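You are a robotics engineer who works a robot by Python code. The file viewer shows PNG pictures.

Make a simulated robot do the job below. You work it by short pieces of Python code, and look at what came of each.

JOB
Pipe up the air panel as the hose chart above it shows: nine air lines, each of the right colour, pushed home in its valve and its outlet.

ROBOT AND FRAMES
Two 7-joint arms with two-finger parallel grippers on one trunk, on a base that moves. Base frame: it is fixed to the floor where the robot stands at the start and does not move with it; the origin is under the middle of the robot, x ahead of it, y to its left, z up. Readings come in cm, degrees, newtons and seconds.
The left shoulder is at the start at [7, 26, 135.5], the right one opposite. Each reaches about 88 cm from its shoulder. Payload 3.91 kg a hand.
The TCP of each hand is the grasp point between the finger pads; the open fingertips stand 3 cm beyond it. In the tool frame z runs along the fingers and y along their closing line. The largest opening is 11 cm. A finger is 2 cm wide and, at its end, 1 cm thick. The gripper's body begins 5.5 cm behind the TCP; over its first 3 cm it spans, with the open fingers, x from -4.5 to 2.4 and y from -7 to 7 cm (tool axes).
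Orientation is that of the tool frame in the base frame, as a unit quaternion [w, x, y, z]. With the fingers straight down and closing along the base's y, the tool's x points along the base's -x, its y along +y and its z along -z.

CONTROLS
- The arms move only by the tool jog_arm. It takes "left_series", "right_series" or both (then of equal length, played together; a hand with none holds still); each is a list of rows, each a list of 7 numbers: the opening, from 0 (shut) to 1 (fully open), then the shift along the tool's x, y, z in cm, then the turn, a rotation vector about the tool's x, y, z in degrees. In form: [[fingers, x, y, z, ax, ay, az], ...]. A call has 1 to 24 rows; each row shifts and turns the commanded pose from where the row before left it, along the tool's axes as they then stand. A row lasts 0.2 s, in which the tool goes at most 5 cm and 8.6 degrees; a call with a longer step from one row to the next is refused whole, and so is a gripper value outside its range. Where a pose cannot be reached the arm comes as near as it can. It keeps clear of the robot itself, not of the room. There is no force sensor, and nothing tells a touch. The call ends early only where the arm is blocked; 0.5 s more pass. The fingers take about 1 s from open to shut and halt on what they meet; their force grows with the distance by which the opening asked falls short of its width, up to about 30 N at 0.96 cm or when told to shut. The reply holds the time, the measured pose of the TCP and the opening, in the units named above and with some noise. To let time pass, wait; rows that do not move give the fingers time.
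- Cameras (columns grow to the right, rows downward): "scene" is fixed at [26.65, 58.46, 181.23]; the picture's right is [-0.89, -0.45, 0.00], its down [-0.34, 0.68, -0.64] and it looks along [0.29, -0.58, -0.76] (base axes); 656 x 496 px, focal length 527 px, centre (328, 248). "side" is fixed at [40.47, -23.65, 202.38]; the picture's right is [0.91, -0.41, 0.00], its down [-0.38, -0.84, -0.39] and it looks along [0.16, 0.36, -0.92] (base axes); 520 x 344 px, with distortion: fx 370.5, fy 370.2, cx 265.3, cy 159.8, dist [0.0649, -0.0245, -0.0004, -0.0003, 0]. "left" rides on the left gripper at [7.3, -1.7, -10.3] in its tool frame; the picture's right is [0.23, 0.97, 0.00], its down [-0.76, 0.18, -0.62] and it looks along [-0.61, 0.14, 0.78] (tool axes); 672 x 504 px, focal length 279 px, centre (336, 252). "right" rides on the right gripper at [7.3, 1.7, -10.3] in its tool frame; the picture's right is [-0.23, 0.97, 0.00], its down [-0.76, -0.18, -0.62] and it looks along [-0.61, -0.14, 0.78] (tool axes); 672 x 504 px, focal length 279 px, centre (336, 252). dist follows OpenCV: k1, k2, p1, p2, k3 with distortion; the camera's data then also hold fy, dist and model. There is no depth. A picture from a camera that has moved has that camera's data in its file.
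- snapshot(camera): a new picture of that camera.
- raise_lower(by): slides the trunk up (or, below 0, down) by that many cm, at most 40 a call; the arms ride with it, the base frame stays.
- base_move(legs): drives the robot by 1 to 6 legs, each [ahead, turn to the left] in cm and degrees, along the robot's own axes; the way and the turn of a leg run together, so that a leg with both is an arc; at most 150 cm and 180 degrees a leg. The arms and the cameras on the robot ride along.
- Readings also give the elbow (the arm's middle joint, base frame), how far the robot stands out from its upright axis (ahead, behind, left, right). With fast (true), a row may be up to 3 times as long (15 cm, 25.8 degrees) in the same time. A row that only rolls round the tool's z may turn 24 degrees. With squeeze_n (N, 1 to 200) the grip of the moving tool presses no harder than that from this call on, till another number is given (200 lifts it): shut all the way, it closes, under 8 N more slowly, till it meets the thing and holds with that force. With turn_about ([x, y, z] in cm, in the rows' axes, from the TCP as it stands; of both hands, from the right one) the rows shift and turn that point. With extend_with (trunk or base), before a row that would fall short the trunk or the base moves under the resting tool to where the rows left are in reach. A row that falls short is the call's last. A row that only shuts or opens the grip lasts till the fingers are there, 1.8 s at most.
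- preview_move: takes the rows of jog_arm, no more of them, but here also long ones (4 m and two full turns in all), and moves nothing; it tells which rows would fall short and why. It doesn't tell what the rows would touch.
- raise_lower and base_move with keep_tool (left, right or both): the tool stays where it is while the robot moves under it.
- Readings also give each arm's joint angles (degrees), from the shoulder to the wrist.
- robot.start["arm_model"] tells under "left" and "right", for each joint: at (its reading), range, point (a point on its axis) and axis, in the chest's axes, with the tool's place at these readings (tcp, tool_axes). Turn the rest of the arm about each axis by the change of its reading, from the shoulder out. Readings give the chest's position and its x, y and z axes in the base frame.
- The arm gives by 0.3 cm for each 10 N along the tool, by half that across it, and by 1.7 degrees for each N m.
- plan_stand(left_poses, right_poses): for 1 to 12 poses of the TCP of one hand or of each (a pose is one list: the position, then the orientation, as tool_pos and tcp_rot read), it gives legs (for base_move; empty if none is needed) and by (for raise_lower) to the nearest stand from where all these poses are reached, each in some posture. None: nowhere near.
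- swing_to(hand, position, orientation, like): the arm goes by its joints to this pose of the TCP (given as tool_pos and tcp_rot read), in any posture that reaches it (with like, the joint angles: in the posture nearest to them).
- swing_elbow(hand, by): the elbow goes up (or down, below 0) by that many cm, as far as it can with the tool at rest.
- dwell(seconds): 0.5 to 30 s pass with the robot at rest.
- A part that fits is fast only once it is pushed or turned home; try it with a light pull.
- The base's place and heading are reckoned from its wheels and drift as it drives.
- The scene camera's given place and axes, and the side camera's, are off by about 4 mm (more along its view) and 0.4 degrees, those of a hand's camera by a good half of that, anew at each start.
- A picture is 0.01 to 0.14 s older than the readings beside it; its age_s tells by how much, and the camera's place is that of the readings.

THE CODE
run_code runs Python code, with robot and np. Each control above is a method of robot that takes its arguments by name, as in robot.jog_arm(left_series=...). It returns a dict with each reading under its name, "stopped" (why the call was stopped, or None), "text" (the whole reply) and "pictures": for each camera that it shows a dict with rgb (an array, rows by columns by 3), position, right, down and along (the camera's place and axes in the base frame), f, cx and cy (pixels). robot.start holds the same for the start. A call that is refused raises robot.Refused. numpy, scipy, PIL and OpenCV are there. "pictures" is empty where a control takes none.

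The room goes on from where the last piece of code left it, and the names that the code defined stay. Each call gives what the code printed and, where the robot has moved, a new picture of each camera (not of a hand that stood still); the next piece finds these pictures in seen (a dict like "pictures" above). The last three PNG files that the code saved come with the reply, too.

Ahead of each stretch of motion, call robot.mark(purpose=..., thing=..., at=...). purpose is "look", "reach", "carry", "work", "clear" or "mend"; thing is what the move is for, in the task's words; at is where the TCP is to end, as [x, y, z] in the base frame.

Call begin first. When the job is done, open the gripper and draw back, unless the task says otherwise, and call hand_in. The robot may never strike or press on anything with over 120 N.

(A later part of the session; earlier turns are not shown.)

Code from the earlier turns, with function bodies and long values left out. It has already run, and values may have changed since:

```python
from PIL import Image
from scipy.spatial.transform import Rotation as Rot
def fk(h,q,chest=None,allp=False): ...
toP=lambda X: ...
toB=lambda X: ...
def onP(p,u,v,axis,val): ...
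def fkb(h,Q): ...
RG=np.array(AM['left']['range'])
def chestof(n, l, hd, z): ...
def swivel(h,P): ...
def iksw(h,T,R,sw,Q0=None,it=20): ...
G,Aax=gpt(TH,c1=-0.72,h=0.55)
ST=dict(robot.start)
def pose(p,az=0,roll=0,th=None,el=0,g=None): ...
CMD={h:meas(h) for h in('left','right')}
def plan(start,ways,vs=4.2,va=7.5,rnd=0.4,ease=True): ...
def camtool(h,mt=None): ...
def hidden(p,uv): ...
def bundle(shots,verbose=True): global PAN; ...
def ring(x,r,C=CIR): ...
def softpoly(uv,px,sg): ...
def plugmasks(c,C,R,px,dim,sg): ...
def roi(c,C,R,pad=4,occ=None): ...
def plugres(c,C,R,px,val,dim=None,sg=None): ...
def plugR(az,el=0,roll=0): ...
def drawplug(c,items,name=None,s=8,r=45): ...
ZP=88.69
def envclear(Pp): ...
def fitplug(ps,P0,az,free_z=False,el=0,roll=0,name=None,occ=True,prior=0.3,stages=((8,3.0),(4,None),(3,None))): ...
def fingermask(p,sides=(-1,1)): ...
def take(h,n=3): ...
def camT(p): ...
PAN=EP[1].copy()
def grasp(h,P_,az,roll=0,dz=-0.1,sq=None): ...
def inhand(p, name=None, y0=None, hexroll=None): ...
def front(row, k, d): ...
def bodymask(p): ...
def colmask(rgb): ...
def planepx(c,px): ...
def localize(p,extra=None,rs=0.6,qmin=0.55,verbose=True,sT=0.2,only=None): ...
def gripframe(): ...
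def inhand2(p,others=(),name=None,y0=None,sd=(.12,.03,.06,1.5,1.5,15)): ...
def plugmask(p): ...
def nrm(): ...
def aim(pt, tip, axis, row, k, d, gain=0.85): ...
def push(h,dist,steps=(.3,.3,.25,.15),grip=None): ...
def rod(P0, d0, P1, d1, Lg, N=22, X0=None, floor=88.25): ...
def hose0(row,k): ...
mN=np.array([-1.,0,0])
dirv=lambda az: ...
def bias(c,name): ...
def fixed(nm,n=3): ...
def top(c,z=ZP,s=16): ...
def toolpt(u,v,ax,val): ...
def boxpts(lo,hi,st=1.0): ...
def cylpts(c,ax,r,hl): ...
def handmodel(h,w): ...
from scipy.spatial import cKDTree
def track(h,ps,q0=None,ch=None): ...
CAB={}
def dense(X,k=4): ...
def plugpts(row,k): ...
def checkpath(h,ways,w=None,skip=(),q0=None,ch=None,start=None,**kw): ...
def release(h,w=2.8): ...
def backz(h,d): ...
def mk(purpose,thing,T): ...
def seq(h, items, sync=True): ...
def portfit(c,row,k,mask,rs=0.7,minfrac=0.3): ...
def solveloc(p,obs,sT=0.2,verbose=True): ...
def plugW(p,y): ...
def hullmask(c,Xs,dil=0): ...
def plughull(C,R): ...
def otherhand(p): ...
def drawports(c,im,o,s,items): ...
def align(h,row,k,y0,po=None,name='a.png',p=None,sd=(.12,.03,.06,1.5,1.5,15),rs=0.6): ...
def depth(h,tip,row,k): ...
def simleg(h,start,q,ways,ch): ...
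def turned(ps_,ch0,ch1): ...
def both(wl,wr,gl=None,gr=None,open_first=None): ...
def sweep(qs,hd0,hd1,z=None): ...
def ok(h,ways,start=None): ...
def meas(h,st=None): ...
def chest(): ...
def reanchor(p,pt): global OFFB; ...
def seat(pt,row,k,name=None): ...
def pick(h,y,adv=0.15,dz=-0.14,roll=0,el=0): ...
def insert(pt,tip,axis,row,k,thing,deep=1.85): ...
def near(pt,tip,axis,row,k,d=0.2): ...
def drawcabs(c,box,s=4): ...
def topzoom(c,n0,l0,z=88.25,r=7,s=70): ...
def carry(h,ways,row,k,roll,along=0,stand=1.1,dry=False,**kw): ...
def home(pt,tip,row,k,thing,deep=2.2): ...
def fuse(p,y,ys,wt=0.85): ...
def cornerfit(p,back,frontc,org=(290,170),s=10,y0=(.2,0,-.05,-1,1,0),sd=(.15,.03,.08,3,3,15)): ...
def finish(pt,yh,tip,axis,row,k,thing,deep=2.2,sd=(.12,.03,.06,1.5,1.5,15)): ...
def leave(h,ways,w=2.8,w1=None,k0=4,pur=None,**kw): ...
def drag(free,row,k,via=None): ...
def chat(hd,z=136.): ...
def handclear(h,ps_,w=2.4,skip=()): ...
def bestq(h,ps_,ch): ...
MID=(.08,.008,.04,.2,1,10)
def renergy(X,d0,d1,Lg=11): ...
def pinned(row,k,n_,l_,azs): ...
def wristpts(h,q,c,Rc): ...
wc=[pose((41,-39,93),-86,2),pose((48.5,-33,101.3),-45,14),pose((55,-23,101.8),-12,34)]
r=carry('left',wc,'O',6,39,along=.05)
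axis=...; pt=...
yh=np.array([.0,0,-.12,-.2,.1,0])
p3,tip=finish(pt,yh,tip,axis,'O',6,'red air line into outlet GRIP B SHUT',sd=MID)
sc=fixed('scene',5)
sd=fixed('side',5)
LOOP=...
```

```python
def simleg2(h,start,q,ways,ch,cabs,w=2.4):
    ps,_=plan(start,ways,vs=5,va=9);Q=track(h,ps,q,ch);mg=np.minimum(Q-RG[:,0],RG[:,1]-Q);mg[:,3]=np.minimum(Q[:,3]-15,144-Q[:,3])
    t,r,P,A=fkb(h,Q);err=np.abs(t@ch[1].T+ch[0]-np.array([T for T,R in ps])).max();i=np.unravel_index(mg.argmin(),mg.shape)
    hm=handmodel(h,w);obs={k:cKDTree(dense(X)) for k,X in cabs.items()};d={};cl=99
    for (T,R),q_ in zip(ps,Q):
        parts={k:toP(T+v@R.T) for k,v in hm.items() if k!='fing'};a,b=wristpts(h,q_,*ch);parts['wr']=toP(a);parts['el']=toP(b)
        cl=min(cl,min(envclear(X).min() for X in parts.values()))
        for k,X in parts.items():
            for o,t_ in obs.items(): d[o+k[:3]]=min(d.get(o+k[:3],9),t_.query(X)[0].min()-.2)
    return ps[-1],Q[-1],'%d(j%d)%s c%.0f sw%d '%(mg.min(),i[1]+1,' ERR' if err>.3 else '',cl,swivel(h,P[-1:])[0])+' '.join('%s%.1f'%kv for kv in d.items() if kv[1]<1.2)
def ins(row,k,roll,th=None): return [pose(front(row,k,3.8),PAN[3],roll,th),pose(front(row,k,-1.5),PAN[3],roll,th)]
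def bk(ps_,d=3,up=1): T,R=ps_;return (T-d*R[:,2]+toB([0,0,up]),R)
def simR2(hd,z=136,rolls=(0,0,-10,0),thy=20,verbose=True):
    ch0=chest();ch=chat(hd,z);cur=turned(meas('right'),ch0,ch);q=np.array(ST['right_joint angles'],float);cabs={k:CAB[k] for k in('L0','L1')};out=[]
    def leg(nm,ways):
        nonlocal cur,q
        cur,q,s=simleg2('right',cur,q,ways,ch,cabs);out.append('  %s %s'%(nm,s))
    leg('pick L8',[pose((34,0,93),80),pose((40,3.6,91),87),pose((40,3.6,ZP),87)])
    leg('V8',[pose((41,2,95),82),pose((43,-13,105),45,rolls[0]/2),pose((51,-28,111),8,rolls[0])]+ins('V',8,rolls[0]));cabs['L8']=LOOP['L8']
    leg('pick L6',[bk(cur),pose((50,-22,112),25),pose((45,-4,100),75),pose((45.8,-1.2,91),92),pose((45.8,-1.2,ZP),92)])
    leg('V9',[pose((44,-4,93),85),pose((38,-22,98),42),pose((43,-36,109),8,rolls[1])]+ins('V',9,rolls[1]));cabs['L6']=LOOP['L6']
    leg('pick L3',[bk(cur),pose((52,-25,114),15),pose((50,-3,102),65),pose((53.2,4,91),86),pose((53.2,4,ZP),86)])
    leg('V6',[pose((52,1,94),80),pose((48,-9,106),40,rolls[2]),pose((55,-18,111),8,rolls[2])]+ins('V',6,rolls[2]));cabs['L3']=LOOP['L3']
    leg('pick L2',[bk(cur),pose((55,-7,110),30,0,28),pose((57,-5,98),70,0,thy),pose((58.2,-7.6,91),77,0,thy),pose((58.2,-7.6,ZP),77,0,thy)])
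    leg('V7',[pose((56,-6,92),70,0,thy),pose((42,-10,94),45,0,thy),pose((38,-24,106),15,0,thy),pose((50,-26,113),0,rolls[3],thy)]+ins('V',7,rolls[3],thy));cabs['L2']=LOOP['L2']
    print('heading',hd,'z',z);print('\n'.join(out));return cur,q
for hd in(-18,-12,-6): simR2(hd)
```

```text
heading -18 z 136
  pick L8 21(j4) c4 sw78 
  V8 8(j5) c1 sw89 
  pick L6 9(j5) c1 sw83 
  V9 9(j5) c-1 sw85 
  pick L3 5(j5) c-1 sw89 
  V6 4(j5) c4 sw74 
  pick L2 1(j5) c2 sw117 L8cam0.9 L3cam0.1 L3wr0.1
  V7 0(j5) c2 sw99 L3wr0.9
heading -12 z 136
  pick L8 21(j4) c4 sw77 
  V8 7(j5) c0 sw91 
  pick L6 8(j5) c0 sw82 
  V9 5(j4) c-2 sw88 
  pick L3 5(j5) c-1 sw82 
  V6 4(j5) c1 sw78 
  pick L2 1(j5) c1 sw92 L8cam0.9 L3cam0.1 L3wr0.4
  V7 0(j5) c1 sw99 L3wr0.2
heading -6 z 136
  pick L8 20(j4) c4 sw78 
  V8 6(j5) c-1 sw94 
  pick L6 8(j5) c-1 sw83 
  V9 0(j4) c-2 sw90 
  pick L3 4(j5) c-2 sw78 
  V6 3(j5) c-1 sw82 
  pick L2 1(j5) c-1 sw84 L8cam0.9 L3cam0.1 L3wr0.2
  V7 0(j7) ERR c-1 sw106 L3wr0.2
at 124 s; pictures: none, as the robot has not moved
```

```python
def stand(hd,z,back=0):
    c,Rc=chat(hd,z);return c-back*Rc[:,0],Rc
SW=np.arange(0,131,10.)
def scan(h,ps_,ch,cabs=None):
    c,Rc=ch;T,R=ps_;n=len(SW);Q,mg,P=iksw(h,np.tile((T-c)@Rc,(n,1)),np.tile(Rc.T@R,(n,1,1)),SW,it=40);out=[]
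    for q,m,s in zip(Q,mg,SW):
        if m<=0: continue
        X=toP(np.concatenate(wristpts(h,q,*ch)));cl=envclear(X).min()
        if cabs: cl=min(cl,2+min(cKDTree(dense(C)).query(X)[0].min() for C in cabs.values()))
        out.append((int(s),int(m),int(np.floor(cl))))
    return out
fmt=lambda o:' '.join('%d:%d/%d'%x for x in o)
for hd in(-28,-18):
  for z in(128,136,144):
    for roll in(-10,0,10,20):
        print(hd,z,roll,fmt(scan('right',pose(front('V',9,-1.5),PAN[3],roll),stand(hd,z))))
```

```text
-28 128 -10 50:0/-6 60:4/-6 70:8/-5 80:12/-4 90:18/-3 100:25/-2 110:32/-1 120:37/-1 130:25/0
-28 128 0 0:7/-1 10:0/-2 60:2/-3 70:5/-2 80:9/-1 90:14/0 100:20/1 110:26/1 120:34/2 130:29/3
-28 128 10 0:8/6 10:10/2 20:3/0 60:0/0 70:3/1 80:6/2 90:10/2 100:15/2 110:21/3 120:27/3 130:29/4
-28 128 20 0:5/10 10:11/9 20:13/4 30:7/3 40:1/3 70:1/3 80:3/3 90:7/3 100:11/4 110:15/4 120:21/5 130:26/6
-28 136 -10 0:11/-2 10:13/-4 20:11/-5 30:10/-5 40:10/-6 50:12/-6 60:14/-5 70:17/-5 80:22/-4 90:27/-3 100:33/-2 110:38/-1 120:34/-1 130:22/-1
-28 136 0 0:10/2 10:13/0 20:17/-2 30:14/-2 40:12/-3 50:13/-3 60:14/-3 70:16/-2 80:20/-1 90:24/0 100:29/0 110:34/1 120:34/1 130:25/2
-28 136 10 0:9/7 10:13/5 20:17/2 30:20/1 40:17/0 50:15/0 60:15/0 70:16/1 80:18/1 90:21/2 100:25/2 110:29/2 120:31/3 130:27/4
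-28 136 20 0:7/9 10:13/9 20:17/8 30:20/5 40:22/3 50:21/3 60:17/3 70:16/3 80:17/3 90:18/3 100:21/4 110:24/4 120:28/5 130:25/6
-28 144 -10 0:12/0 10:16/-2 20:20/-3 30:23/-4 40:24/-5 50:24/-5 60:26/-5 70:28/-4 80:31/-4 90:36/-3 100:37/-2 110:36/-2 120:32/-1 130:20/-1
-28 144 0 0:11/4 10:15/2 20:19/0 30:23/-1 40:26/-2 50:28/-2 60:28/-2 70:29/-2 80:31/-1 90:34/0 100:35/0 110:34/1 120:32/1 130:22/2
-28 144 10 0:10/7 10:15/7 20:19/4 30:22/2 40:25/1 50:28/1 60:30/1 70:31/1 80:31/2 90:33/2 100:32/2 110:31/2 120:30/3 130:24/4
-28 144 20 0:9/9 10:14/10 20:18/9 30:22/7 40:25/5 50:27/4 60:29/4 70:30/4 80:30/4 90:30/4 100:30/4 110:28/4 120:26/5 130:24/6
-18 128 -10 70:3/-5 80:9/-4 90:17/-3 100:25/-2 110:33/-2 120:32/-1 130:19/-1
-18 128 0 80:4/-2 90:11/-1 100:18/-1 110:26/-1 120:34/0 130:22/1
-18 128 10 0:13/7 90:4/0 100:11/0 110:18/1 120:26/1 130:26/2
-18 128 20 10:14/7 20:14/8 100:3/1 110:10/2 120:17/2 130:24/4
-18 136 -10 50:2/-6 60:7/-6 70:13/-5 80:19/-4 90:26/-3 100:33/-3 110:41/-2 120:30/-2 130:17/-2
-18 136 0 50:0/-3 60:4/-3 70:9/-2 80:14/-2 90:20/-1 100:27/-1 110:34/-1 120:33/-1 130:20/0
-18 136 10 10:4/1 60:1/0 70:5/-1 80:9/-1 90:15/-1 100:20/0 110:26/0 120:33/0 130:23/1
-18 136 20 10:10/9 20:24/4 30:2/3 70:1/1 80:4/1 90:8/1 100:13/1 110:18/1 120:24/2 130:26/3
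-18 144 -10 0:17/-2 10:13/-4 20:12/-5 30:13/-5 40:14/-6 50:17/-6 60:21/-5 70:25/-5 80:30/-4 90:36/-4 100:42/-3 110:42/-2 120:29/-2 130:16/-2
-18 144 0 0:18/2 10:23/0 20:21/-2 30:18/-2 40:18/-3 50:19/-3 60:21/-3 70:24/-2 80:27/-2 90:32/-1 100:37/-1 110:43/-1 120:30/-1 130:18/0
-18 144 10 0:18/7 10:23/5 20:28/2 30:30/1 40:24/0 50:22/0 60:22/0 70:23/0 80:25/0 90:28/0 100:32/0 110:36/0 120:32/0 130:21/1
-18 144 20 0:17/9 10:22/9 20:28/9 30:32/6 40:36/4 50:31/3 60:26/2 70:24/2 80:23/1 90:24/1 100:27/1 110:30/1 120:34/2 130:24/2
at 124 s; pictures: none, as the robot has not moved
```

```python
for hd,z in((-24,140),(-20,143),(-16,146)):
    ch=stand(hd,z);print('---',hd,z)
    for nm,a in(('L8L',pose((40,3.6,ZP),87)),('L6L',pose((45.8,-1.2,ZP),92)),('L3L',pose((53.2,4,ZP),86)),('L2L20',pose((58.2,-7.6,ZP),77,0,20)),
                ('V8r15',pose(front('V',8,1),0,15)),('V9r28',pose(front('V',9,1),0,28)),('V9r28h',pose(front('V',9,-1.5),0,28)),('V6r0',pose(front('V',6,1),0,0)),('V7t20',pose(front('V',7,1),0,0,20))):
        print(nm.ljust(7),fmt(scan('right',a,ch)))
```

```text
--- -24 140
L8L     0:2/11 10:4/12 20:6/13 30:9/13 40:13/13 50:16/13 60:18/13 70:18/12 80:18/12 90:17/12 100:16/12 110:13/12 120:9/12 130:2/12
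L6L     10:1/11 20:3/12 30:6/13 40:8/13 50:10/14 60:12/13 70:13/13 80:14/13 90:15/12 100:15/12 110:14/12 120:12/12 130:6/12
L3L     
L2L20   
V8r15   0:9/13 10:15/13 20:20/11 30:21/8 40:10/7 50:6/7 60:6/6 70:7/5 80:10/5 90:13/5 100:17/5 110:22/5 120:27/5 130:27/5
V9r28   0:11/12 10:16/12 20:21/12 30:28/11 40:30/6 50:25/5 60:16/4 70:12/4 80:12/4 90:13/4 100:15/4 110:18/4 120:22/4 130:26/5
V9r28h  0:10/10 10:15/10 20:20/10 30:26/10 40:29/7 50:30/5 60:28/4 70:22/4 80:20/4 90:19/4 100:20/4 110:22/4 120:25/5 130:27/5
V6r0    0:4/14 10:9/14 20:10/13 30:7/13 40:4/11 50:4/9 60:6/8 70:9/7 80:12/6 90:16/5 100:21/6 110:24/6 120:22/6 130:18/6
V7t20   0:5/10 90:1/6 100:6/6 110:12/7 120:18/6 130:20/6
--- -20 143
L8L     0:5/11 10:9/12 20:12/13 30:15/14 40:18/13 50:20/13 60:21/13 70:22/13 80:22/12 90:21/12 100:19/12 110:16/12 120:10/12 130:0/12
L6L     0:2/10 10:5/11 20:7/12 30:9/13 40:12/13 50:14/13 60:16/13 70:17/13 80:18/13 90:19/12 100:19/12 110:17/12 120:15/11 130:4/11
L3L     130:0/7
L2L20   
V8r15   0:12/13 10:18/13 20:25/13 30:27/8 40:16/7 50:11/6 60:9/5 70:10/5 80:12/4 90:15/4 100:19/3 110:23/3 120:28/4 130:25/4
V9r28   0:14/12 10:20/12 20:25/12 30:31/11 40:31/7 50:34/5 60:21/4 70:16/3 80:15/3 90:15/3 100:17/3 110:20/3 120:23/3 130:26/4
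V9r28h  0:13/10 10:19/10 20:24/10 30:30/10 40:34/7 50:36/5 60:32/4 70:25/3 80:22/3 90:21/3 100:22/3 110:24/3 120:26/3 130:26/4
V6r0    0:8/14 10:13/14 20:15/13 30:13/13 40:9/11 50:8/9 60:9/7 70:11/6 80:15/5 90:19/4 100:23/4 110:28/5 120:23/4 130:16/5
V7t20   0:9/10 90:3/4 100:9/4 110:15/5 120:22/4 130:26/4
--- -16 146
L8L     0:9/11 10:12/13 20:15/13 30:18/14 40:21/14 50:23/13 60:24/13 70:25/13 80:25/12 90:24/12 100:22/12 110:18/12 120:8/12
L6L     0:6/11 10:8/12 20:11/12 30:13/13 40:15/13 50:17/13 60:19/13 70:21/13 80:22/12 90:22/12 100:22/12 110:21/12 120:15/11 130:3/11
L3L     130:3/7
L2L20   0:1/3 10:2/3 20:1/3 30:0/3
V8r15   0:16/13 10:22/13 20:28/14 30:32/9 40:26/7 50:18/6 60:15/5 70:15/4 80:16/3 90:18/3 100:22/2 110:26/2 120:30/2 130:23/2
V9r28   0:17/12 10:23/12 20:29/12 30:34/12 40:33/8 50:34/5 60:31/4 70:23/3 80:19/3 90:19/2 100:20/2 110:22/2 120:25/2 130:24/2
V9r28h  0:17/10 10:22/10 20:28/10 30:33/10 40:35/8 50:37/5 60:40/4 70:31/3 80:27/2 90:25/2 100:25/2 110:26/2 120:28/2 130:25/2
V6r0    0:11/14 10:17/14 20:21/14 30:22/13 40:16/10 50:13/8 60:14/6 70:16/5 80:18/3 90:22/3 100:26/2 110:28/3 120:22/3 130:15/3
V7t20   0:12/10 80:1/3 90:6/2 100:11/2 110:18/3 120:25/2 130:27/2
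at 124 s; pictures: none, as the robot has not moved
```

```python
cb={k:LOOP[k] for k in('L8','L6')}
for hd,z in((-10,134),(-10,140),(-3,137),(-3,143)):
    ch=stand(hd,z);print('---',hd,z)
    for nm,a in(('L3L',pose((53.2,4,ZP),86)),('L2L20',pose((58.2,-7.6,ZP),77,0,20)),('L2L28',pose((58.2,-7.6,ZP),77,0,28)),
                ('V6r-10',pose(front('V',6,1),0,-10)),('V6r15',pose(front('V',6,1),0,15)),('V7t20',pose(front('V',7,1),0,0,20)),('V7t20r-15',pose(front('V',7,1),0,-15,20)),('V7t28',pose(front('V',7,1),0,0,28)),
                ('L4L',pose((51.4,4.9,ZP),90)),('L5L',pose((48.55,12,ZP),90)),('O3',pose(front('O',3,1),0,-15)),('O5',pose(front('O',5,1),0,0))):
        print(nm.ljust(9),fmt(scan('right',a,ch)))
```

```text
--- -10 134
L3L       0:2/7 10:2/7 20:3/7 30:5/7 40:8/7 50:11/6 60:15/6 70:21/6 80:24/6 90:25/6 100:25/6 110:24/7 120:21/7 130:11/8
L2L20     0:5/2 10:4/3 20:1/3 30:0/3 40:1/3 50:1/3 60:3/2 70:6/2 80:10/2 90:14/2 100:20/2 110:26/2 120:25/2 130:22/3
L2L28     0:3/3 10:1/3 20:0/3 30:1/4 40:2/4 50:4/3 60:7/3 70:11/3 80:16/3 90:22/3 100:30/3 110:31/3 120:29/3 130:17/3
V6r-10    0:11/15 80:0/0 90:8/0 100:16/0 110:14/0 120:10/0 130:6/0
V6r15     20:6/14 30:7/10 40:5/7 120:1/6 130:3/6
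V7t20     110:6/0 120:15/0 130:19/0
V7t20r-15 90:3/0 100:12/0 110:22/0 120:24/0 130:18/1
V7t28     0:1/13 10:0/13 100:3/0 110:11/0 120:19/0 130:15/0
L4L       20:0/8 30:2/7 40:5/7 50:9/6 60:14/6 70:19/6 80:24/7 90:25/7 100:24/7 110:23/8 120:21/8 130:11/9
L5L       10:1/11 20:4/10 30:7/10 40:10/9 50:12/9 60:15/8 70:16/9 80:17/9 90:17/9 100:16/10 110:15/11 120:12/11 130:8/12
O3        0:6/12 10:11/11 20:15/11 30:17/11 40:20/10 50:22/10 60:21/10 70:22/10 80:24/10 90:22/10 100:15/11 110:9/11 120:2/12
O5        10:6/11 20:20/11 30:0/10 70:2/5 80:6/5 90:11/5 100:16/6 110:15/5 120:9/6 130:4/7
--- -10 140
L3L       0:4/6 10:6/6 20:9/7 30:11/7 40:14/7 50:16/7 60:18/7 70:19/7 80:21/6 90:22/6 100:22/6 110:20/6 120:18/7 130:7/7
L2L20     0:7/2 10:10/2 20:12/2 30:14/2 40:15/3 50:16/3 60:15/3 70:15/3 80:17/3 90:19/2 100:22/2 110:22/2 120:21/2 130:20/2
L2L28     0:9/3 10:12/3 20:14/3 30:16/3 40:16/3 50:15/3 60:16/4 70:18/3 80:21/3 90:26/3 100:27/3 110:27/3 120:26/3 130:16/3
V6r-10    0:16/14 70:4/1 80:11/0 90:18/0 100:24/0 110:19/0 120:14/0 130:10/0
V6r15     30:14/12 40:13/8 120:6/6 130:5/7
V7t20     0:3/10 100:3/0 110:11/0 120:20/0 130:20/0
V7t20r-15 80:1/0 90:9/0 100:18/-1 110:27/0 120:26/0 130:20/0
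V7t28     0:9/13 90:1/0 100:9/0 110:17/0 120:22/0 130:17/0
L4L       0:3/7 10:6/7 20:8/8 30:11/8 40:13/8 50:15/8 60:17/8 70:19/7 80:21/7 90:21/7 100:21/7 110:20/7 120:18/8 130:7/8
L5L       0:0/10 10:2/10 20:5/11 30:7/11 40:9/11 50:11/10 60:12/10 70:13/9 80:14/9 90:14/10 100:14/10 110:12/10 120:9/11 130:5/12
O3        0:8/12 10:13/11 20:17/11 30:20/11 40:22/11 50:24/11 60:26/11 70:26/10 80:26/10 90:25/11 100:23/11 110:15/11 120:7/12 130:0/12
O5        0:12/12 10:18/13 20:24/11 30:27/11 40:30/11 50:31/9 60:26/7 70:24/5 80:24/4 90:26/5 100:28/6 110:22/6 120:15/6 130:8/8
--- -3 137
L3L       0:1/7 10:2/7 20:4/7 30:7/7 40:10/6 50:14/6 60:19/6 70:25/6 80:32/6 90:34/6 100:34/6 110:32/7 120:20/7 130:9/8
L2L20     0:2/3 50:2/2 60:5/1 70:9/1 80:13/1 90:19/1 100:25/2 110:33/2 120:31/2 130:19/3
L2L28     30:0/4 40:3/3 50:6/3 60:10/3 70:15/3 80:21/3 90:27/3 100:35/3 110:40/3 120:28/3 130:15/3
V6r-10    0:12/15 90:7/-2 100:14/-2 110:11/-2 120:8/-2 130:4/-1
V6r15     20:6/14 30:7/10 40:6/6 50:4/3
V7t20     110:8/-2 120:17/-2 130:15/-2
V7t20r-15 90:6/-2 100:15/-2 110:25/-2 120:21/-2 130:16/-1
V7t28     0:1/13 100:3/-2 110:12/-2 120:15/-2 130:12/-2
L4L       20:1/8 30:4/7 40:8/7 50:12/6 60:18/6 70:24/6 80:31/6 90:33/7 100:33/7 110:31/8 120:20/8 130:9/8
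L5L       0:4/10 10:8/11 20:9/10 30:11/9 40:15/9 50:19/8 60:23/8 70:25/8 80:25/9 90:25/9 100:24/10 110:22/10 120:18/11 130:7/11
O3        0:11/13 10:17/11 20:22/11 30:25/11 40:28/11 50:26/10 60:24/9 70:25/9 80:26/9 90:20/10 100:13/10 110:6/11
O5        10:2/11 20:28/13 30:5/10 70:2/4 80:6/4 90:11/4 100:16/5 110:11/5 120:6/5 130:0/7
--- -3 143
L3L       0:9/6 10:13/7 20:16/7 30:18/7 40:20/7 50:22/7 60:26/7 70:28/6 80:30/6 90:30/6 100:30/6 110:29/6 120:18/7 130:6/7
L2L20     0:13/2 10:16/2 20:19/2 30:17/3 40:16/3 50:15/3 60:16/3 70:18/3 80:20/2 90:24/2 100:30/2 110:32/2 120:31/2 130:18/2
L2L28     0:14/3 10:17/3 20:17/3 30:16/3 40:16/3 50:17/4 60:19/3 70:22/3 80:26/3 90:32/3 100:37/3 110:36/3 120:28/3 130:15/3
V6r-10    70:5/0 80:12/-1 90:19/-2 100:21/-2 110:19/-2 120:14/-2 130:9/-2
V6r15     30:15/11 40:15/7 50:13/5 120:1/6
V7t20     0:3/10 100:5/-2 110:13/-2 120:21/-2 130:17/-2
V7t20r-15 80:3/-1 90:12/-2 100:20/-2 110:30/-2 120:25/-2 130:16/-2
V7t28     0:10/13 90:2/-2 100:10/-2 110:18/-2 120:19/-2 130:15/-2
L4L       0:9/7 10:12/7 20:15/8 30:16/8 40:17/8 50:20/8 60:24/7 70:28/7 80:29/7 90:30/7 100:29/7 110:28/7 120:18/8 130:6/8
L5L       0:5/10 10:8/10 20:11/11 30:14/11 40:16/11 50:19/10 60:20/9 70:22/9 80:22/9 90:22/9 100:21/10 110:19/10 120:14/11 130:3/12
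O3        0:13/12 10:18/11 20:23/11 30:27/11 40:30/11 50:32/11 60:34/9 70:35/9 80:35/9 90:31/10 100:22/10 110:14/11 120:6/11
O5        0:17/12 10:23/13 20:29/12 30:33/11 40:34/11 50:36/8 60:33/5 70:30/4 80:29/3 90:29/4 100:28/5 110:21/5 120:13/6 130:6/8
at 124 s; pictures: none, as the robot has not moved
```

```python
KEY=(('L8L',pose((40,3.6,ZP),87)),('L6L',pose((45.8,-1.2,ZP),92)),('L3L',pose((53.2,4,ZP),86)),('L2L',pose((58.2,-7.6,ZP),77,0,22)),('L5L',pose((48.55,12,ZP),90)),
 ('V8',pose(front('V',8,-1),0,15)),('V9',pose(front('V',9,-1),0,28)),('V9b',pose(front('V',9,6),0,22)),('V6',pose(front('V',6,-1),0,-5)),('V7',pose(front('V',7,-1),0,0,22)),('O3',pose(front('O',3,-1),0,-10)),('O5',pose(front('O',5,-1),0,5)))
SW=np.array([70,85,100,115.])
for hd in(-12,-5,2):
  for back in(4,8,12):
    for z in(136,142):
        ch=stand(hd,z,back);s=''
        for nm,a in KEY:
            o=scan('right',a,ch);b=max(o,key=lambda x:min(x[1]/5,x[2])) if o else None
            s+=' %s %s'%(nm,'--' if b is None else '%d/%d'%b[1:])
        print(hd,back,z,s)
SW=np.arange(0,131,10.)
```

```text
-12 4 136  L8L 31/9 L6L 31/9 L3L 16/6 L2L 3/2 L5L 10/10 V8 20/4 V9 16/3 V9b 12/4 V6 21/4 V7 14/5 O3 18/9 O5 26/9
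-12 4 142  L8L 29/12 L6L 27/12 L3L -- L2L -- L5L 3/10 V8 21/4 V9 22/4 V9b 20/3 V6 23/4 V7 19/5 O3 17/9 O5 27/9
-12 8 136  L8L 29/12 L6L 27/12 L3L -- L2L -- L5L -- V8 24/7 V9 22/6 V9b 18/6 V6 33/8 V7 11/7 O3 15/9 O5 25/9
-12 8 142  L8L 27/12 L6L 22/12 L3L -- L2L -- L5L -- V8 31/7 V9 35/6 V9b 26/5 V6 35/9 V7 17/7 O3 13/9 O5 24/9
-12 12 136  L8L 26/12 L6L 21/12 L3L -- L2L -- L5L -- V8 28/10 V9 33/6 V9b 23/8 V6 32/12 V7 5/7 O3 10/9 O5 20/9
-12 12 142  L8L 22/13 L6L -- L3L -- L2L -- L5L -- V8 35/9 V9 38/7 V9b 31/8 V6 32/12 V7 4/7 O3 5/9 O5 18/9
-5 4 136  L8L 36/7 L6L 31/6 L3L 28/6 L2L 14/3 L5L 20/9 V8 17/2 V9 11/1 V9b 6/2 V6 7/1 V7 14/2 O3 27/9 O5 22/9
-5 4 142  L8L 37/9 L6L 37/9 L3L 22/6 L2L 11/3 L5L 16/10 V8 9/2 V9 9/2 V9b 14/2 V6 11/3 V7 19/2 O3 26/9 O5 35/8
-5 8 136  L8L 37/10 L6L 37/10 L3L 21/6 L2L 0/2 L5L 15/10 V8 21/5 V9 17/4 V9b 13/4 V6 27/5 V7 13/6 O3 24/9 O5 31/9
-5 8 142  L8L 35/12 L6L 33/12 L3L -- L2L -- L5L -- V8 28/5 V9 25/4 V9b 21/4 V6 30/5 V7 19/6 O3 23/9 O5 33/9
-5 12 136  L8L 34/12 L6L 32/12 L3L -- L2L -- L5L -- V8 25/8 V9 23/7 V9b 19/6 V6 33/9 V7 10/7 O3 20/9 O5 30/9
-5 12 142  L8L 31/12 L6L 26/12 L3L -- L2L -- L5L -- V8 32/8 V9 31/7 V9b 27/6 V6 37/9 V7 16/7 O3 17/9 O5 28/9
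2 4 136  L8L 29/7 L6L 20/6 L3L 34/6 L2L 16/2 L5L 30/9 V8 1/-1 V9 6/-1 V9b 1/1 V6 2/0 V7 1/0 O3 24/8 O5 15/8
2 4 142  L8L 37/9 L6L 46/7 L3L 33/6 L2L 18/3 L5L 26/9 V8 2/0 V9 6/0 V9b 9/0 V6 4/1 V7 8/-1 O3 35/9 O5 29/6
2 8 136  L8L 37/8 L6L 44/7 L3L 32/7 L2L 14/3 L5L 26/10 V8 18/2 V9 12/2 V9b 8/3 V6 18/2 V7 14/3 O3 31/9 O5 24/9
2 8 142  L8L 42/10 L6L 42/10 L3L 27/6 L2L 3/2 L5L 21/10 V8 11/3 V9 12/3 V9b 16/2 V6 13/4 V7 20/3 O3 32/9 O5 37/9
2 12 136  L8L 42/11 L6L 40/11 L3L 21/6 L2L -- L5L 20/10 V8 22/5 V9 18/4 V9b 14/4 V6 28/6 V7 13/7 O3 29/9 O5 31/9
2 12 142  L8L 39/12 L6L 37/12 L3L -- L2L -- L5L -- V8 29/5 V9 27/4 V9b 22/4 V6 31/6 V7 19/7 O3 28/9 O5 38/9
at 124 s; pictures: none, as the robot has not moved
```

```python
for px_ in((562,108),(600,170),(450,110),(425,108)): print('scene',px_,onP(sc,*px_,2,0).round())
for px_ in((162,110),(100,60),(20,120)): print('side',px_,onP(sd,*px_,2,0).round())
print({k:v for k,v in ST.items() if 'reach' in k or 'stand' in k or 'base' in k or 'out' in k})
c0=toP(chest()[0]);print(c0)
SW=np.array([70,85,100,115.])
for hd in(-12,-7,-2):
  for n_,l_ in((-3,1.6),(-5.3,2.8),(-8,4.3),(-4,6)):
    for z in(139,):
        ch=chestof(c0[0]+n_,c0[1]+l_,hd,z);s=''
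        for nm,a in KEY:
            o=scan('right',a,ch);b=max(o,key=lambda x:min(x[1]/5,x[2])) if o else None
            s+=' %s %s'%(nm,'--' if b is None else '%d/%d'%b[1:])
        print(hd,n_,l_,z,s)
SW=np.arange(0,131,10.)
```

```text
scene (562, 108) [ -51. -227.   -0.]
scene (600, 170) [ -63. -175.    0.]
scene (450, 110) [  13. -216.    0.]
scene (425, 108) [  27. -216.    0.]
side (162, 110) [63. 97.  0.]
side (100, 60) [ 56. 155.   0.]
side (20, 120) [ -4. 148.   0.]
{'stands out': [66.9, 28.4, 50.2, 49.0], "left joints allow a turn about the tool's z of": [360.0, -130.0], "right joints allow a turn about the tool's z of": [110.0, -240.0], 'right hand out of reach, approached as far as the arm can': 'row 5 (row 5: joint 5, 7 at its end (1 is at the shoulder); short by 0.8 cm and 1.0 degrees)'}
[  0.35   0.33 135.88]
-12 -3 1.6 139  L8L 32/10 L6L 31/10 L3L 16/6 L2L 3/2 L5L 10/10 V8 23/4 V9 19/3 V9b 15/3 V6 25/4 V7 17/4 O3 20/9 O5 29/9
-12 -5.3 2.8 139  L8L 32/12 L6L 30/12 L3L -- L2L -- L5L 8/10 V8 27/6 V9 24/5 V9b 20/5 V6 31/6 V7 16/7 O3 19/9 O5 28/9
-12 -8 4.3 139  L8L 31/12 L6L 27/12 L3L -- L2L -- L5L -- V8 30/8 V9 29/6 V9b 25/7 V6 37/10 V7 14/7 O3 18/9 O5 27/9
-12 -4 6 139  L8L 37/12 L6L 35/12 L3L 20/6 L2L 0/2 L5L 15/10 V8 29/6 V9 26/6 V9b 24/5 V6 32/7 V7 18/7 O3 25/9 O5 33/9
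-7 -3 1.6 139  L8L 38/8 L6L 38/8 L3L 25/6 L2L 15/3 L5L 18/10 V8 12/2 V9 16/2 V9b 12/3 V6 13/2 V7 17/2 O3 26/9 O5 27/9
-7 -5.3 2.8 139  L8L 38/10 L6L 38/10 L3L 23/6 L2L 3/2 L5L 17/10 V8 25/4 V9 21/4 V9b 18/4 V6 25/4 V7 17/5 O3 26/9 O5 31/9
-7 -8 4.3 139  L8L 38/12 L6L 36/12 L3L -- L2L -- L5L 14/10 V8 28/7 V9 26/6 V9b 23/6 V6 33/8 V7 17/7 O3 26/9 O5 34/9
-7 -4 6 139  L8L 39/10 L6L 42/10 L3L 29/6 L2L 15/3 L5L 23/10 V8 27/5 V9 24/4 V9b 22/5 V6 26/5 V7 19/5 O3 32/9 O5 32/9
-2 -3 1.6 139  L8L 34/7 L6L 34/6 L3L 33/6 L2L 13/3 L5L 26/9 V8 9/1 V9 4/1 V9b 9/1 V6 9/0 V7 5/1 O3 33/9 O5 23/8
-2 -5.3 2.8 139  L8L 38/9 L6L 45/8 L3L 30/6 L2L 16/3 L5L 25/10 V8 23/3 V9 18/3 V9b 15/3 V6 24/3 V7 18/3 O3 33/9 O5 28/9
-2 -8 4.3 139  L8L 41/11 L6L 41/11 L3L 29/6 L2L 2/2 L5L 24/10 V8 27/5 V9 24/5 V9b 21/5 V6 30/6 V7 18/6 O3 33/9 O5 34/9
-2 -4 6 139  L8L 34/9 L6L 44/8 L3L 31/6 L2L 16/3 L5L 31/9 V8 25/4 V9 15/3 V9b 20/4 V6 24/3 V7 19/4 O3 35/9 O5 28/9
at 124 s; pictures: none, as the robot has not moved
```

```python
CAB['L8']=rod(hose0('O',6),mN,np.array([40,3.66,ZP])-2*dirv(87),-dirv(87),11)
T,R=CMD['left']
w1=[(T-3*R[:,2]+toB([0,0,1.5]),R),pose((51,-17,105),-12,36),pose((37,-6,106),-35,25),pose((32,10,103),-58,12)]
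qL,_=checkpath('left',w1,w=2.6,start=CMD['left']);print(ok('left',w1))
def newstand(back,turn,z):
    c,Rc=chest();return np.r_[(c-back*Rc[:,0])[:2],z],Rot.from_euler('z',turn,degrees=True).as_matrix()@Rc
def simR2(ch,rolls=(15,28,-5,0),thy=22):
    ch0=chest();cur=turned(meas('right'),ch0,ch);q=np.array(ST['right_joint angles'],float);cabs={k:CAB[k] for k in('L0','L1')};out=[]
    print('start',toP(cur[0]+cur[1]@G))
    def leg(nm,ways):
        nonlocal cur,q
        cur,q,s=simleg2('right',cur,q,ways,ch,cabs);out.append('  %s %s'%(nm,s))
    leg('pick L8',[pose((34,3,94),82),pose((40,3.6,91),87),pose((40,3.6,ZP),87)])
    leg('V8',[pose((41,2,95),82),pose((44,-13,106),45,rolls[0]*.3),pose((52,-28,111),10,rolls[0])]+ins('V',8,rolls[0]));cabs['L8']=LOOP['L8']
    leg('pick L6',[bk(cur),pose((52,-22,113),25,8),pose((45,-4,100),75),pose((45.8,-1.2,91),92),pose((45.8,-1.2,ZP),92)])
    leg('V9',[pose((44,-4,93),85),pose((39,-20,98),45,8),pose((45,-35,110),10,rolls[1])]+ins('V',9,rolls[1]));cabs['L6']=LOOP['L6']
    leg('pick L3',[bk(cur),pose((54,-25,115),15,18),pose((50,-3,102),65),pose((53.2,4,91),86),pose((53.2,4,ZP),86)])
    leg('V6',[pose((52,1,94),80),pose((49,-9,106),42,rolls[2]),pose((55,-18,111),8,rolls[2])]+ins('V',6,rolls[2]));cabs['L3']=LOOP['L3']
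    leg('pick L2',[bk(cur),pose((56,-7,110),30,0,28),pose((57,-5,98),70,0,thy),pose((58.2,-7.6,91),77,0,thy),pose((58.2,-7.6,ZP),77,0,thy)])
    leg('V7',[pose((56,-6,92),70,0,thy),pose((43,-10,94),55,0,thy),pose((41,-24,106),30,0,thy),pose((52,-26,113),5,rolls[3],thy)]+ins('V',7,rolls[3],thy));cabs['L2']=LOOP['L2']
    print('\n'.join(out));return cur,q
for z in(136,140): print(z);simR2(newstand(6.5,24,z))
```

```text
env-fing     [ 1.3  4.4  8.2 12.  15.4 15.7 16.  16.1 15.9 15.6 15.1 14.7 14.6]
   L8-fing      [ 1.5  3.8  5.8  8.4 11.4 14.3 15.7 15.6 15.4 15.1 15.5 16.8 17.6]
   O6-fing      [ 1.   4.5  7.7 11.4 15.2 19.  22.8 26.5 29.9 33.  36.1 39.3 40.8]
   L0-elbow     [ 5.3  4.3  2.1  2.4  4.4  9.6 23.2 21.6 19.6 19.4 20.8 21.7 20.6]
  rows 13 margin [25 16  4  0  0  0  0  0  0  0  0  0  0] j [7 7 7 5 5 7 4 4 4 4 4 4 4] q end [  76.   48. -136.  144.  -74.  -94.  172.] sw [157.]
left hand would fall short: row 7, 8, 9, 10, 11, 12, 13 (row 7: the arm would meet the robot's body; short by 2.2 cm and 3.0 degrees; the last pose is in reach with the trunk moved by -45.0 cm; with extend_with the robot looks for a place from which the rows are in reach)
False
136
start [23.11  1.23 88.37]
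  pick L8 21(j4) c4 sw83 
  V8 2(j5) c4 sw95 
  pick L6 3(j5) c4 sw82 
  V9 0(j5) c3 sw94 
  pick L3 0(j5) c4 sw71 
  V6 0(j5) c4 sw67 
  pick L2 0(j5) c2 sw87 L8cam0.6 L3cam-0.0 L3wr0.0
  V7 0(j5) c2 sw94 L3cam0.9 L3wr0.4
140
start [23.11  1.23 92.37]
  pick L8 22(j4) c4 sw82 
  V8 5(j5) c4 sw93 
  pick L6 7(j5) c4 sw86 
  V9 0(j5) c4 sw87 
  pick L3 0(j5) c4 sw76 
  V6 0(j5) c4 sw54 
  pick L2 0(j5) c2 sw114 L8cam0.6 L3cam-0.0 L3wr0.1
  V7 0(j5) c2 sw87 L3cam0.9 L3wr1.0
at 124 s; pictures: scene, side
```

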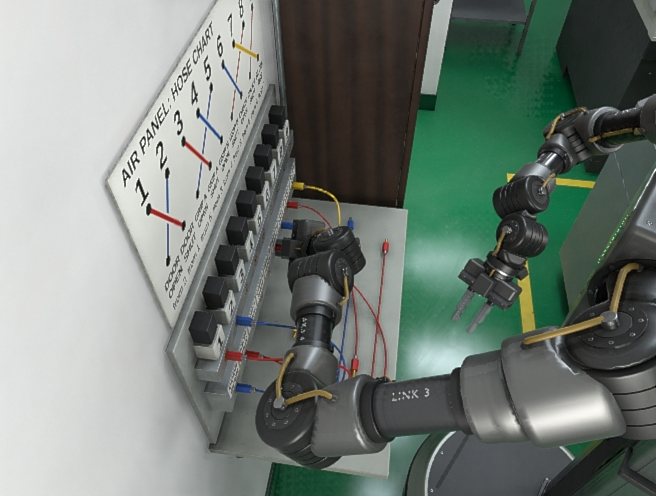

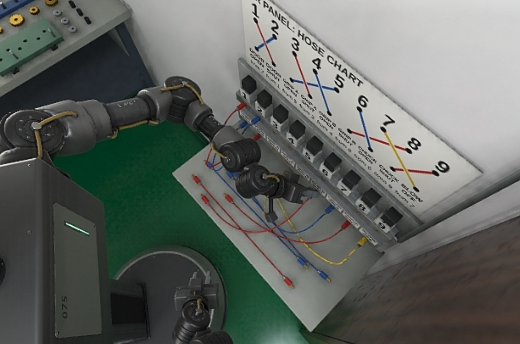

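```python
chN=newstand(6.5,24,140)
def mgmap(h,P_,az,ch,sw=(80,95,110),th=None,rolls=(-45,-30,-15,0,15,30)):
    c,Rc=ch;ps=[pose(P_,az,r,th) for r in rolls for s in sw];T=np.array([(t-c)@Rc for t,R in ps]);R=np.array([Rc.T@R for t,R in ps]);Q,mg,P=iksw(h,T,R,np.tile(np.array(sw,float),len(rolls)),it=40)
    return ' | '.join('%d: '%r+','.join('%d'%max(m,-9) for m in mg[i*len(sw):(i+1)*len(sw)]) for i,r in enumerate(rolls))
for P_,az in(((44,-13,106),45),((52,-28,111),10),((39,-20,98),45),((45,-35,110),10),((54,-25,115),15),((55,-18,111),8),((56,-7,110),30),((41,-24,106),30),((52,-26,113),5)):
    for th in(38,55): print(P_,az,th,mgmap('right',P_,az,chN,th=th))
T,R=CMD['left']
for wend in([pose((51,-21,103),-25,32),pose((40,-17,100),-65,12)],[pose((51,-21,103),-25,32),pose((37,-18,99),-75,8)]):
    w1=[(T-3*R[:,2]+toB([0,0,1.2]),R)]+wend
    qL,pe=checkpath('left',w1,w=2.6,start=CMD['left']);print(ok('left',w1))
```

```text
(44, -13, 106) 45 38 -45: 24,31,29 | -30: 23,21,20 | -15: 14,13,12 | 0: 7,6,6 | 15: 1,1,1 | 30: -9,-9,0
(44, -13, 106) 45 55 -45: 23,22,22 | -30: 16,16,15 | -15: 10,10,10 | 0: 5,5,5 | 15: 1,1,1 | 30: 0,0,0
(52, -28, 111) 10 38 -45: 29,28,27 | -30: 23,22,21 | -15: 18,17,16 | 0: 5,13,12 | 15: -9,-1,11 | 30: -9,-9,-9
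(52, -28, 111) 10 55 -45: 19,18,18 | -30: 14,14,13 | -15: 10,10,9 | 0: 7,7,6 | 15: 5,5,5 | 30: 4,5,5
(39, -20, 98) 45 38 -45: 17,36,34 | -30: 23,24,23 | -15: 16,15,14 | 0: 7,7,7 | 15: 2,2,2 | 30: 0,0,0
(39, -20, 98) 45 55 -45: 31,30,29 | -30: 23,22,21 | -15: 16,15,15 | 0: 10,10,10 | 15: 6,6,7 | 30: 5,5,6
(45, -35, 110) 10 38 -45: 25,24,23 | -30: 17,16,15 | -15: 10,9,9 | 0: 4,4,3 | 15: -9,0,0 | 30: -9,-9,-9
(45, -35, 110) 10 55 -45: 16,15,15 | -30: 10,9,9 | -15: 4,4,4 | 0: 0,0,0 | 15: -2,-2,-2 | 30: -3,-3,-3
(54, -25, 115) 15 38 -45: 32,30,29 | -30: 24,25,24 | -15: 15,20,19 | 0: 2,16,15 | 15: -9,-1,12 | 30: -9,-9,-9
(54, -25, 115) 15 55 -45: 20,19,19 | -30: 15,15,15 | -15: 11,11,11 | 0: 8,8,7 | 15: 6,6,5 | 30: 6,5,5
(55, -18, 111) 8 38 -45: 27,26,25 | -30: 23,22,21 | -15: 16,20,19 | 0: -1,10,19 | 15: -9,-9,1 | 30: -9,-9,-9
(55, -18, 111) 8 55 -45: 17,17,17 | -30: 14,14,14 | -15: 12,12,11 | 0: 11,11,11 | 15: 7,12,13 | 30: 12,0,-9
(56, -7, 110) 30 38 -45: 35,42,34 | -30: 30,36,34 | -15: 23,31,29 | 0: 14,25,26 | 15: 1,11,22 | 30: -9,-9,3
(56, -7, 110) 30 55 -45: 31,30,27 | -30: 26,26,26 | -15: 22,22,22 | 0: 19,19,19 | 15: 18,17,17 | 30: 17,17,17
(41, -24, 106) 30 38 -45: 23,22,21 | -30: 14,13,12 | -15: 5,5,4 | 0: -1,-1,-1 | 15: -9,-6,-6 | 30: -8,-9,-9
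(41, -24, 106) 30 55 -45: 15,15,15 | -30: 9,8,8 | -15: 3,3,3 | 0: -1,-1,-1 | 15: -4,-4,-4 | 30: -6,-6,-6
(52, -26, 113) 5 38 -45: 22,21,20 | -30: 17,16,16 | -15: 13,13,12 | 0: -9,8,10 | 15: -9,-9,-1 | 30: -9,-9,-9
(52, -26, 113) 5 55 -45: 12,12,12 | -30: 9,8,8 | -15: 6,5,5 | 0: 4,4,3 | 15: -9,4,4 | 30: 3,4,-9
   env-fing     [ 1.3  4.   6.6  9.3 11.6 12.9 12.5 12.2 11.8 11.4 11.1 10.9]
   L8-fing      [1.5 2.7 3.2 4.2 5.4 6.3 7.  7.7 8.3 8.9 9.4 9.6]
   O6-fing      [ 1.   3.5  5.   7.2  9.4 11.3 12.8 14.4 16.  17.6 19.3 20. ]
   L0-elbow     [5.4 4.9 4.4 3.9 3.5 3.5 3.8 4.1 4.3 4.3 4.1 4.1]
  rows 12 margin [25 20 19 18 18 21 20 19 18 16 14 13] j [7 7 7 7 7 7 5 5 5 5 5 5] q end [ 54.  29. -72. 130. -71. -49. 134.] sw [78.]
True
   env-fing     [ 1.4  4.2  6.9  9.7 12.  12.8 12.3 11.9 11.5 11.1 10.7 10.3 10.1]
   O6-fing      [ 1.1  3.6  5.2  7.6  9.8 11.7 13.3 15.  16.7 18.4 20.2 22.1 22.9]
   L0-elbow     [5.4 4.9 4.3 3.8 3.4 3.5 3.8 3.9 3.9 3.7 3.3 2.9 2.7]
  rows 13 margin [25 20 19 18 19 22 22 20 19 18 16 15 14] j [7 7 7 7 7 5 4 4 4 4 4 5 5] q end [ 54.  26. -75. 129. -70. -48. 124.] sw [77.]
True
at 124 s; pictures: scene, side
```

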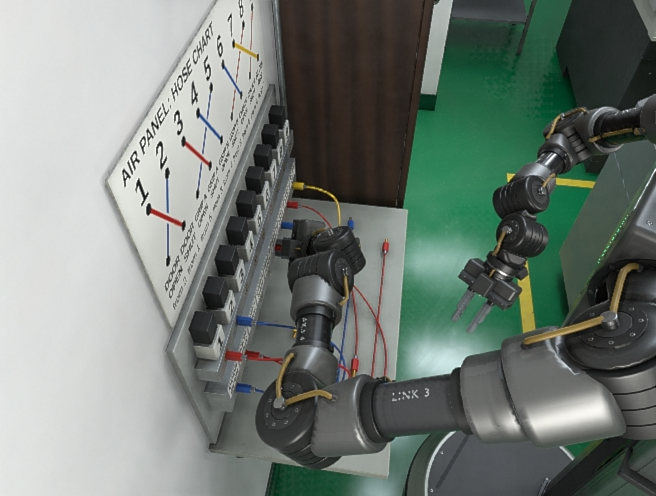

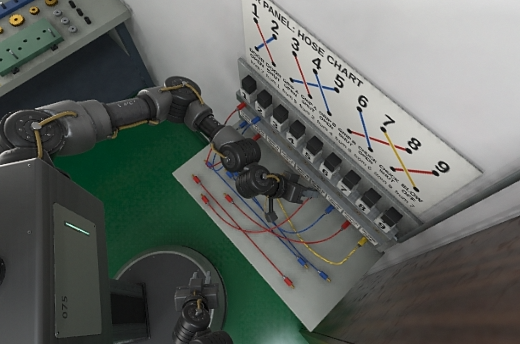

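```python
def simR2(ch,rolls=(10,24,-12,-12),thy=22):
    ch0=chest();cur=turned(meas('right'),ch0,ch);q=np.array(ST['right_joint angles'],float);cabs={k:CAB[k] for k in('L0','L1')};out=[]
    def leg(nm,ways):
        nonlocal cur,q
        cur,q,s=simleg2('right',cur,q,ways,ch,cabs);out.append('  %s %s'%(nm,s))
    leg('pick L8',[pose((34,3,94),82),pose((40,3.6,91),87),pose((40,3.6,ZP),87)])
    leg('V8',[pose((41,2,95),82,-5),pose((45,-13,106),45,-22),pose((53,-28,111),10,-8)]+ins('V',8,rolls[0]));cabs['L8']=LOOP['L8']
    leg('pick L6',[bk(cur),pose((54,-22,113),22,-12),pose((46,-4,100),72,-12),pose((45.8,-1.2,91),92),pose((45.8,-1.2,ZP),92)])
    leg('V9',[pose((44,-4,93),85,-4),pose((40,-20,98),45,-25),pose((47,-34,109),10,-18),pose((55,-37.5,110.5),2,8)]+ins('V',9,rolls[1]));cabs['L6']=LOOP['L6']
    leg('pick L3',[bk(cur),pose((57,-28,115),10,5),pose((53,-12,111),38,-15),pose((51,-1,100),70,-8),pose((53.2,4,91),86),pose((53.2,4,ZP),86)])
    leg('V6',[pose((52,1,94),80,-4),pose((50,-9,106),42,-22),pose((55,-18,111),8,-18)]+ins('V',6,rolls[2]));cabs['L3']=LOOP['L3']
    leg('pick L2',[bk(cur),pose((57,-7,110),30,-10,30),pose((57,-5,98),70,0,thy),pose((58.2,-7.6,91),77,0,thy),pose((58.2,-7.6,ZP),77,0,thy)])
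    leg('V7',[pose((56,-6,92),70,0,thy),pose((43,-10,94),55,-15,thy),pose((42,-23,105),30,-28,thy),pose((52,-26,113),5,-22,thy)]+ins('V',7,rolls[3],thy));cabs['L2']=LOOP['L2']
    print('\n'.join(out));return cur,q
for back,turn,z in((6.5,24,140),(8,25,138),(10,22,140)): print(back,turn,z);simR2(newstand(back,turn,z))
```

```text
6.5 24 140
  pick L8 22(j4) c4 sw82 
  V8 13(j5) c4 sw89 
  pick L6 11(j5) c4 sw88 
  V9 7(j5) c1 sw86 
  pick L3 0(j5) c3 sw76 
  V6 1(j5) c4 sw48 
  pick L2 0(j5) c2 sw106 L8cam0.6 L3cam-0.1 L3wr0.0
  V7 0(j5) c1 sw73 L3hou0.1 L3fla1.2 L3wr1.1
8 25 138
  pick L8 21(j4) c4 sw84 
  V8 12(j5) c4 sw90 
  pick L6 10(j5) c4 sw89 
  V9 6(j5) c2 sw87 
  pick L3 0(j5) c4 sw75 
  V6 1(j5) c4 sw49 
  pick L2 0(j5) c2 sw113 L8cam0.6 L3cam-0.1 L3wr0.1
  V7 0(j5) c1 sw77 L3hou0.1 L3fla1.2 L3wr1.1
10 22 140
  pick L8 23(j4) c4 sw85 
  V8 18(j5) c4 sw89 
  pick L6 15(j5) c4 sw95 
  V9 16(j5) c2 sw87 
  pick L3 0(j4) c4 sw166 
  V6 -13(j4) ERR c3 sw-175 
  pick L2 -13(j4) ERR c2 sw-157 L8cam0.6 L3cam-0.1 L3wr0.4
  V7 -13(j4) ERR c0 sw-168 L3hou0.1 L3fla1.2 L3wr0.3
at 124 s; pictures: none, as the robot has not moved
```

```python
for back,turn,z in((10,23,136),(12,24,136)): print(back,turn,z);simR2(newstand(back,turn,z))
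T,R=CMD['left'];w1=[(T-3*R[:,2]+toB([0,0,1.2]),R),pose((51,-21,103),-25,32),pose((41,-18,101),-62,14)]
qL,pe=checkpath('left',w1,w=2.6,start=CMD['left'])
def arcstand(ch,d,turn,f):
    c,Rc=ch;a=np.radians(turn*f);s=d*f;v=np.array([np.sinc(a/np.pi)*s,(1-np.cos(a))/a*s if abs(a)>1e-6 else 0,0])
    return c+Rc@v,Rot.from_euler('z',a).as_matrix()@Rc
def sweep2(qs,legs):
    ch=chest();out={h:[] for h in qs}
    for d,turn in legs:
        for f in np.linspace(0,1,7):
            c_=arcstand(ch,d,turn,f)
            for h,q in qs.items():
                T,R=fk(h,q,c_);X=toP(np.r_[T+np.concatenate(list(handmodel(h,2.8).values()))@R.T,np.concatenate(wristpts(h,q,*c_))]);dd=envclear(X).min()
                for C in CAB.values(): dd=min(dd,cKDTree(dense(C)).query(X)[0].min())
                out[h].append(round(float(dd),1))
        ch=c_
    print(out,'end',toP(ch[0]));return ch
chN=sweep2({'left':qL,'right':np.array(ST['right_joint angles'])},[(-11,23)])
chN=sweep2({'left':qL,'right':np.array(ST['right_joint angles'])},[(-10,5),(0,18)])
a=turned(pe,chest(),chN);b=turned(meas('right'),chest(),chN);print(toP(a[0]+a[1]@G),toP(b[0]+b[1]@G))
```

```text
10 23 136
  pick L8 21(j4) c4 sw85 
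  V8 12(j5) c4 sw91 
  pick L6 11(j5) c4 sw91 
  V9 8(j5) c2 sw88 
  pick L3 2(j5) c4 sw104 
  V6 3(j5) c4 sw59 
  pick L2 -10(j4) ERR c2 sw128 L8cam0.6 L3cam-0.1 L3wr-0.0
  V7 -13(j4) ERR c1 sw-169 L3hou0.1 L3fla1.2 L3wr0.1
12 24 136
  pick L8 21(j4) c4 sw87 
  V8 14(j5) c4 sw91 
  pick L6 13(j5) c4 sw94 
  V9 11(j5) c2 sw89 
  pick L3 2(j4) c4 sw143 
  V6 3(j5) c4 sw56 
  pick L2 -10(j4) c2 sw119 L8cam0.6 L3cam-0.1 L3wr0.1
  V7 -13(j4) ERR c1 sw-169 L3hou0.1 L3fla1.2 L3wr0.4
   env-fing     [ 1.4  4.2  7.   9.7 12.1 13.  12.7 12.5 12.2 12.  11.9]
   O6-fing      [ 1.1  3.6  5.3  7.6  9.9 11.7 13.3 14.9 16.6 18.2 19. ]
   L0-elbow     [5.4 4.9 4.3 3.8 3.4 3.4 3.7 3.9 4.  3.9 3.8]
  rows 11 margin [25 20 19 18 18 20 19 17 15 13 13] j [7 7 7 7 7 5 5 5 5 5 5] q end [ 56.  28. -71. 128. -71. -48. 137.] sw [78.]
{'left': [4.0, 7.9, 8.9, 8.1, 8.4, 9.4, 10.0], 'right': [10.2, 10.9, 11.8, 12.8, 14.0, 15.4, 16.9]} end [-10.1    3.52 135.89]
{'left': [4.0, 5.5, 7.2, 8.9, 10.8, 12.0, 12.3, 12.3, 11.7, 10.7, 10.2, 9.9, 8.9, 8.5], 'right': [10.2, 11.4, 12.7, 14.0, 15.3, 16.6, 17.9, 17.9, 17.3, 16.8, 16.3, 16.0, 15.7, 15.5]} end [ -8.64   4.71 135.89]
[ 35.94   3.71 101.01] [19.79  2.01 88.26]
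at 124 s; pictures: none, as the robot has not moved
```

```python
assert ok('left',w1)
mk('clear','red air line at outlet GRIP B SHUT',w1[-1][0])
leave('left',w1,w=2.6)
chN=sweep2({'left':np.array(ST['left_joint angles']),'right':np.array(ST['right_joint angles'])},[(-11,23)])
p=take('left');Image.fromarray(top(fixed('side',5)).astype(np.uint8)).save('a.png')
```

```text
err [-0.12 -0.12  0.02]
left grip pt [ 40.89 -18.13 101.03] axis [ 0.47 -0.88  0.  ] w 2.58 q [ 55.9  27.7 -71.8 127.8 -70.3 -48.  136.8] sw [78.] elbow [ 52.  19. 117.] cab [36.8] chest z 136.05 t 127.6
{'left': [4.2, 8.1, 9.1, 8.3, 8.5, 9.6, 10.1], 'right': [10.4, 11.1, 12.0, 13.1, 14.3, 15.7, 17.2]} end [-10.31   3.6  136.05]
at 128 s; pictures: scene, left, side, a.png
```

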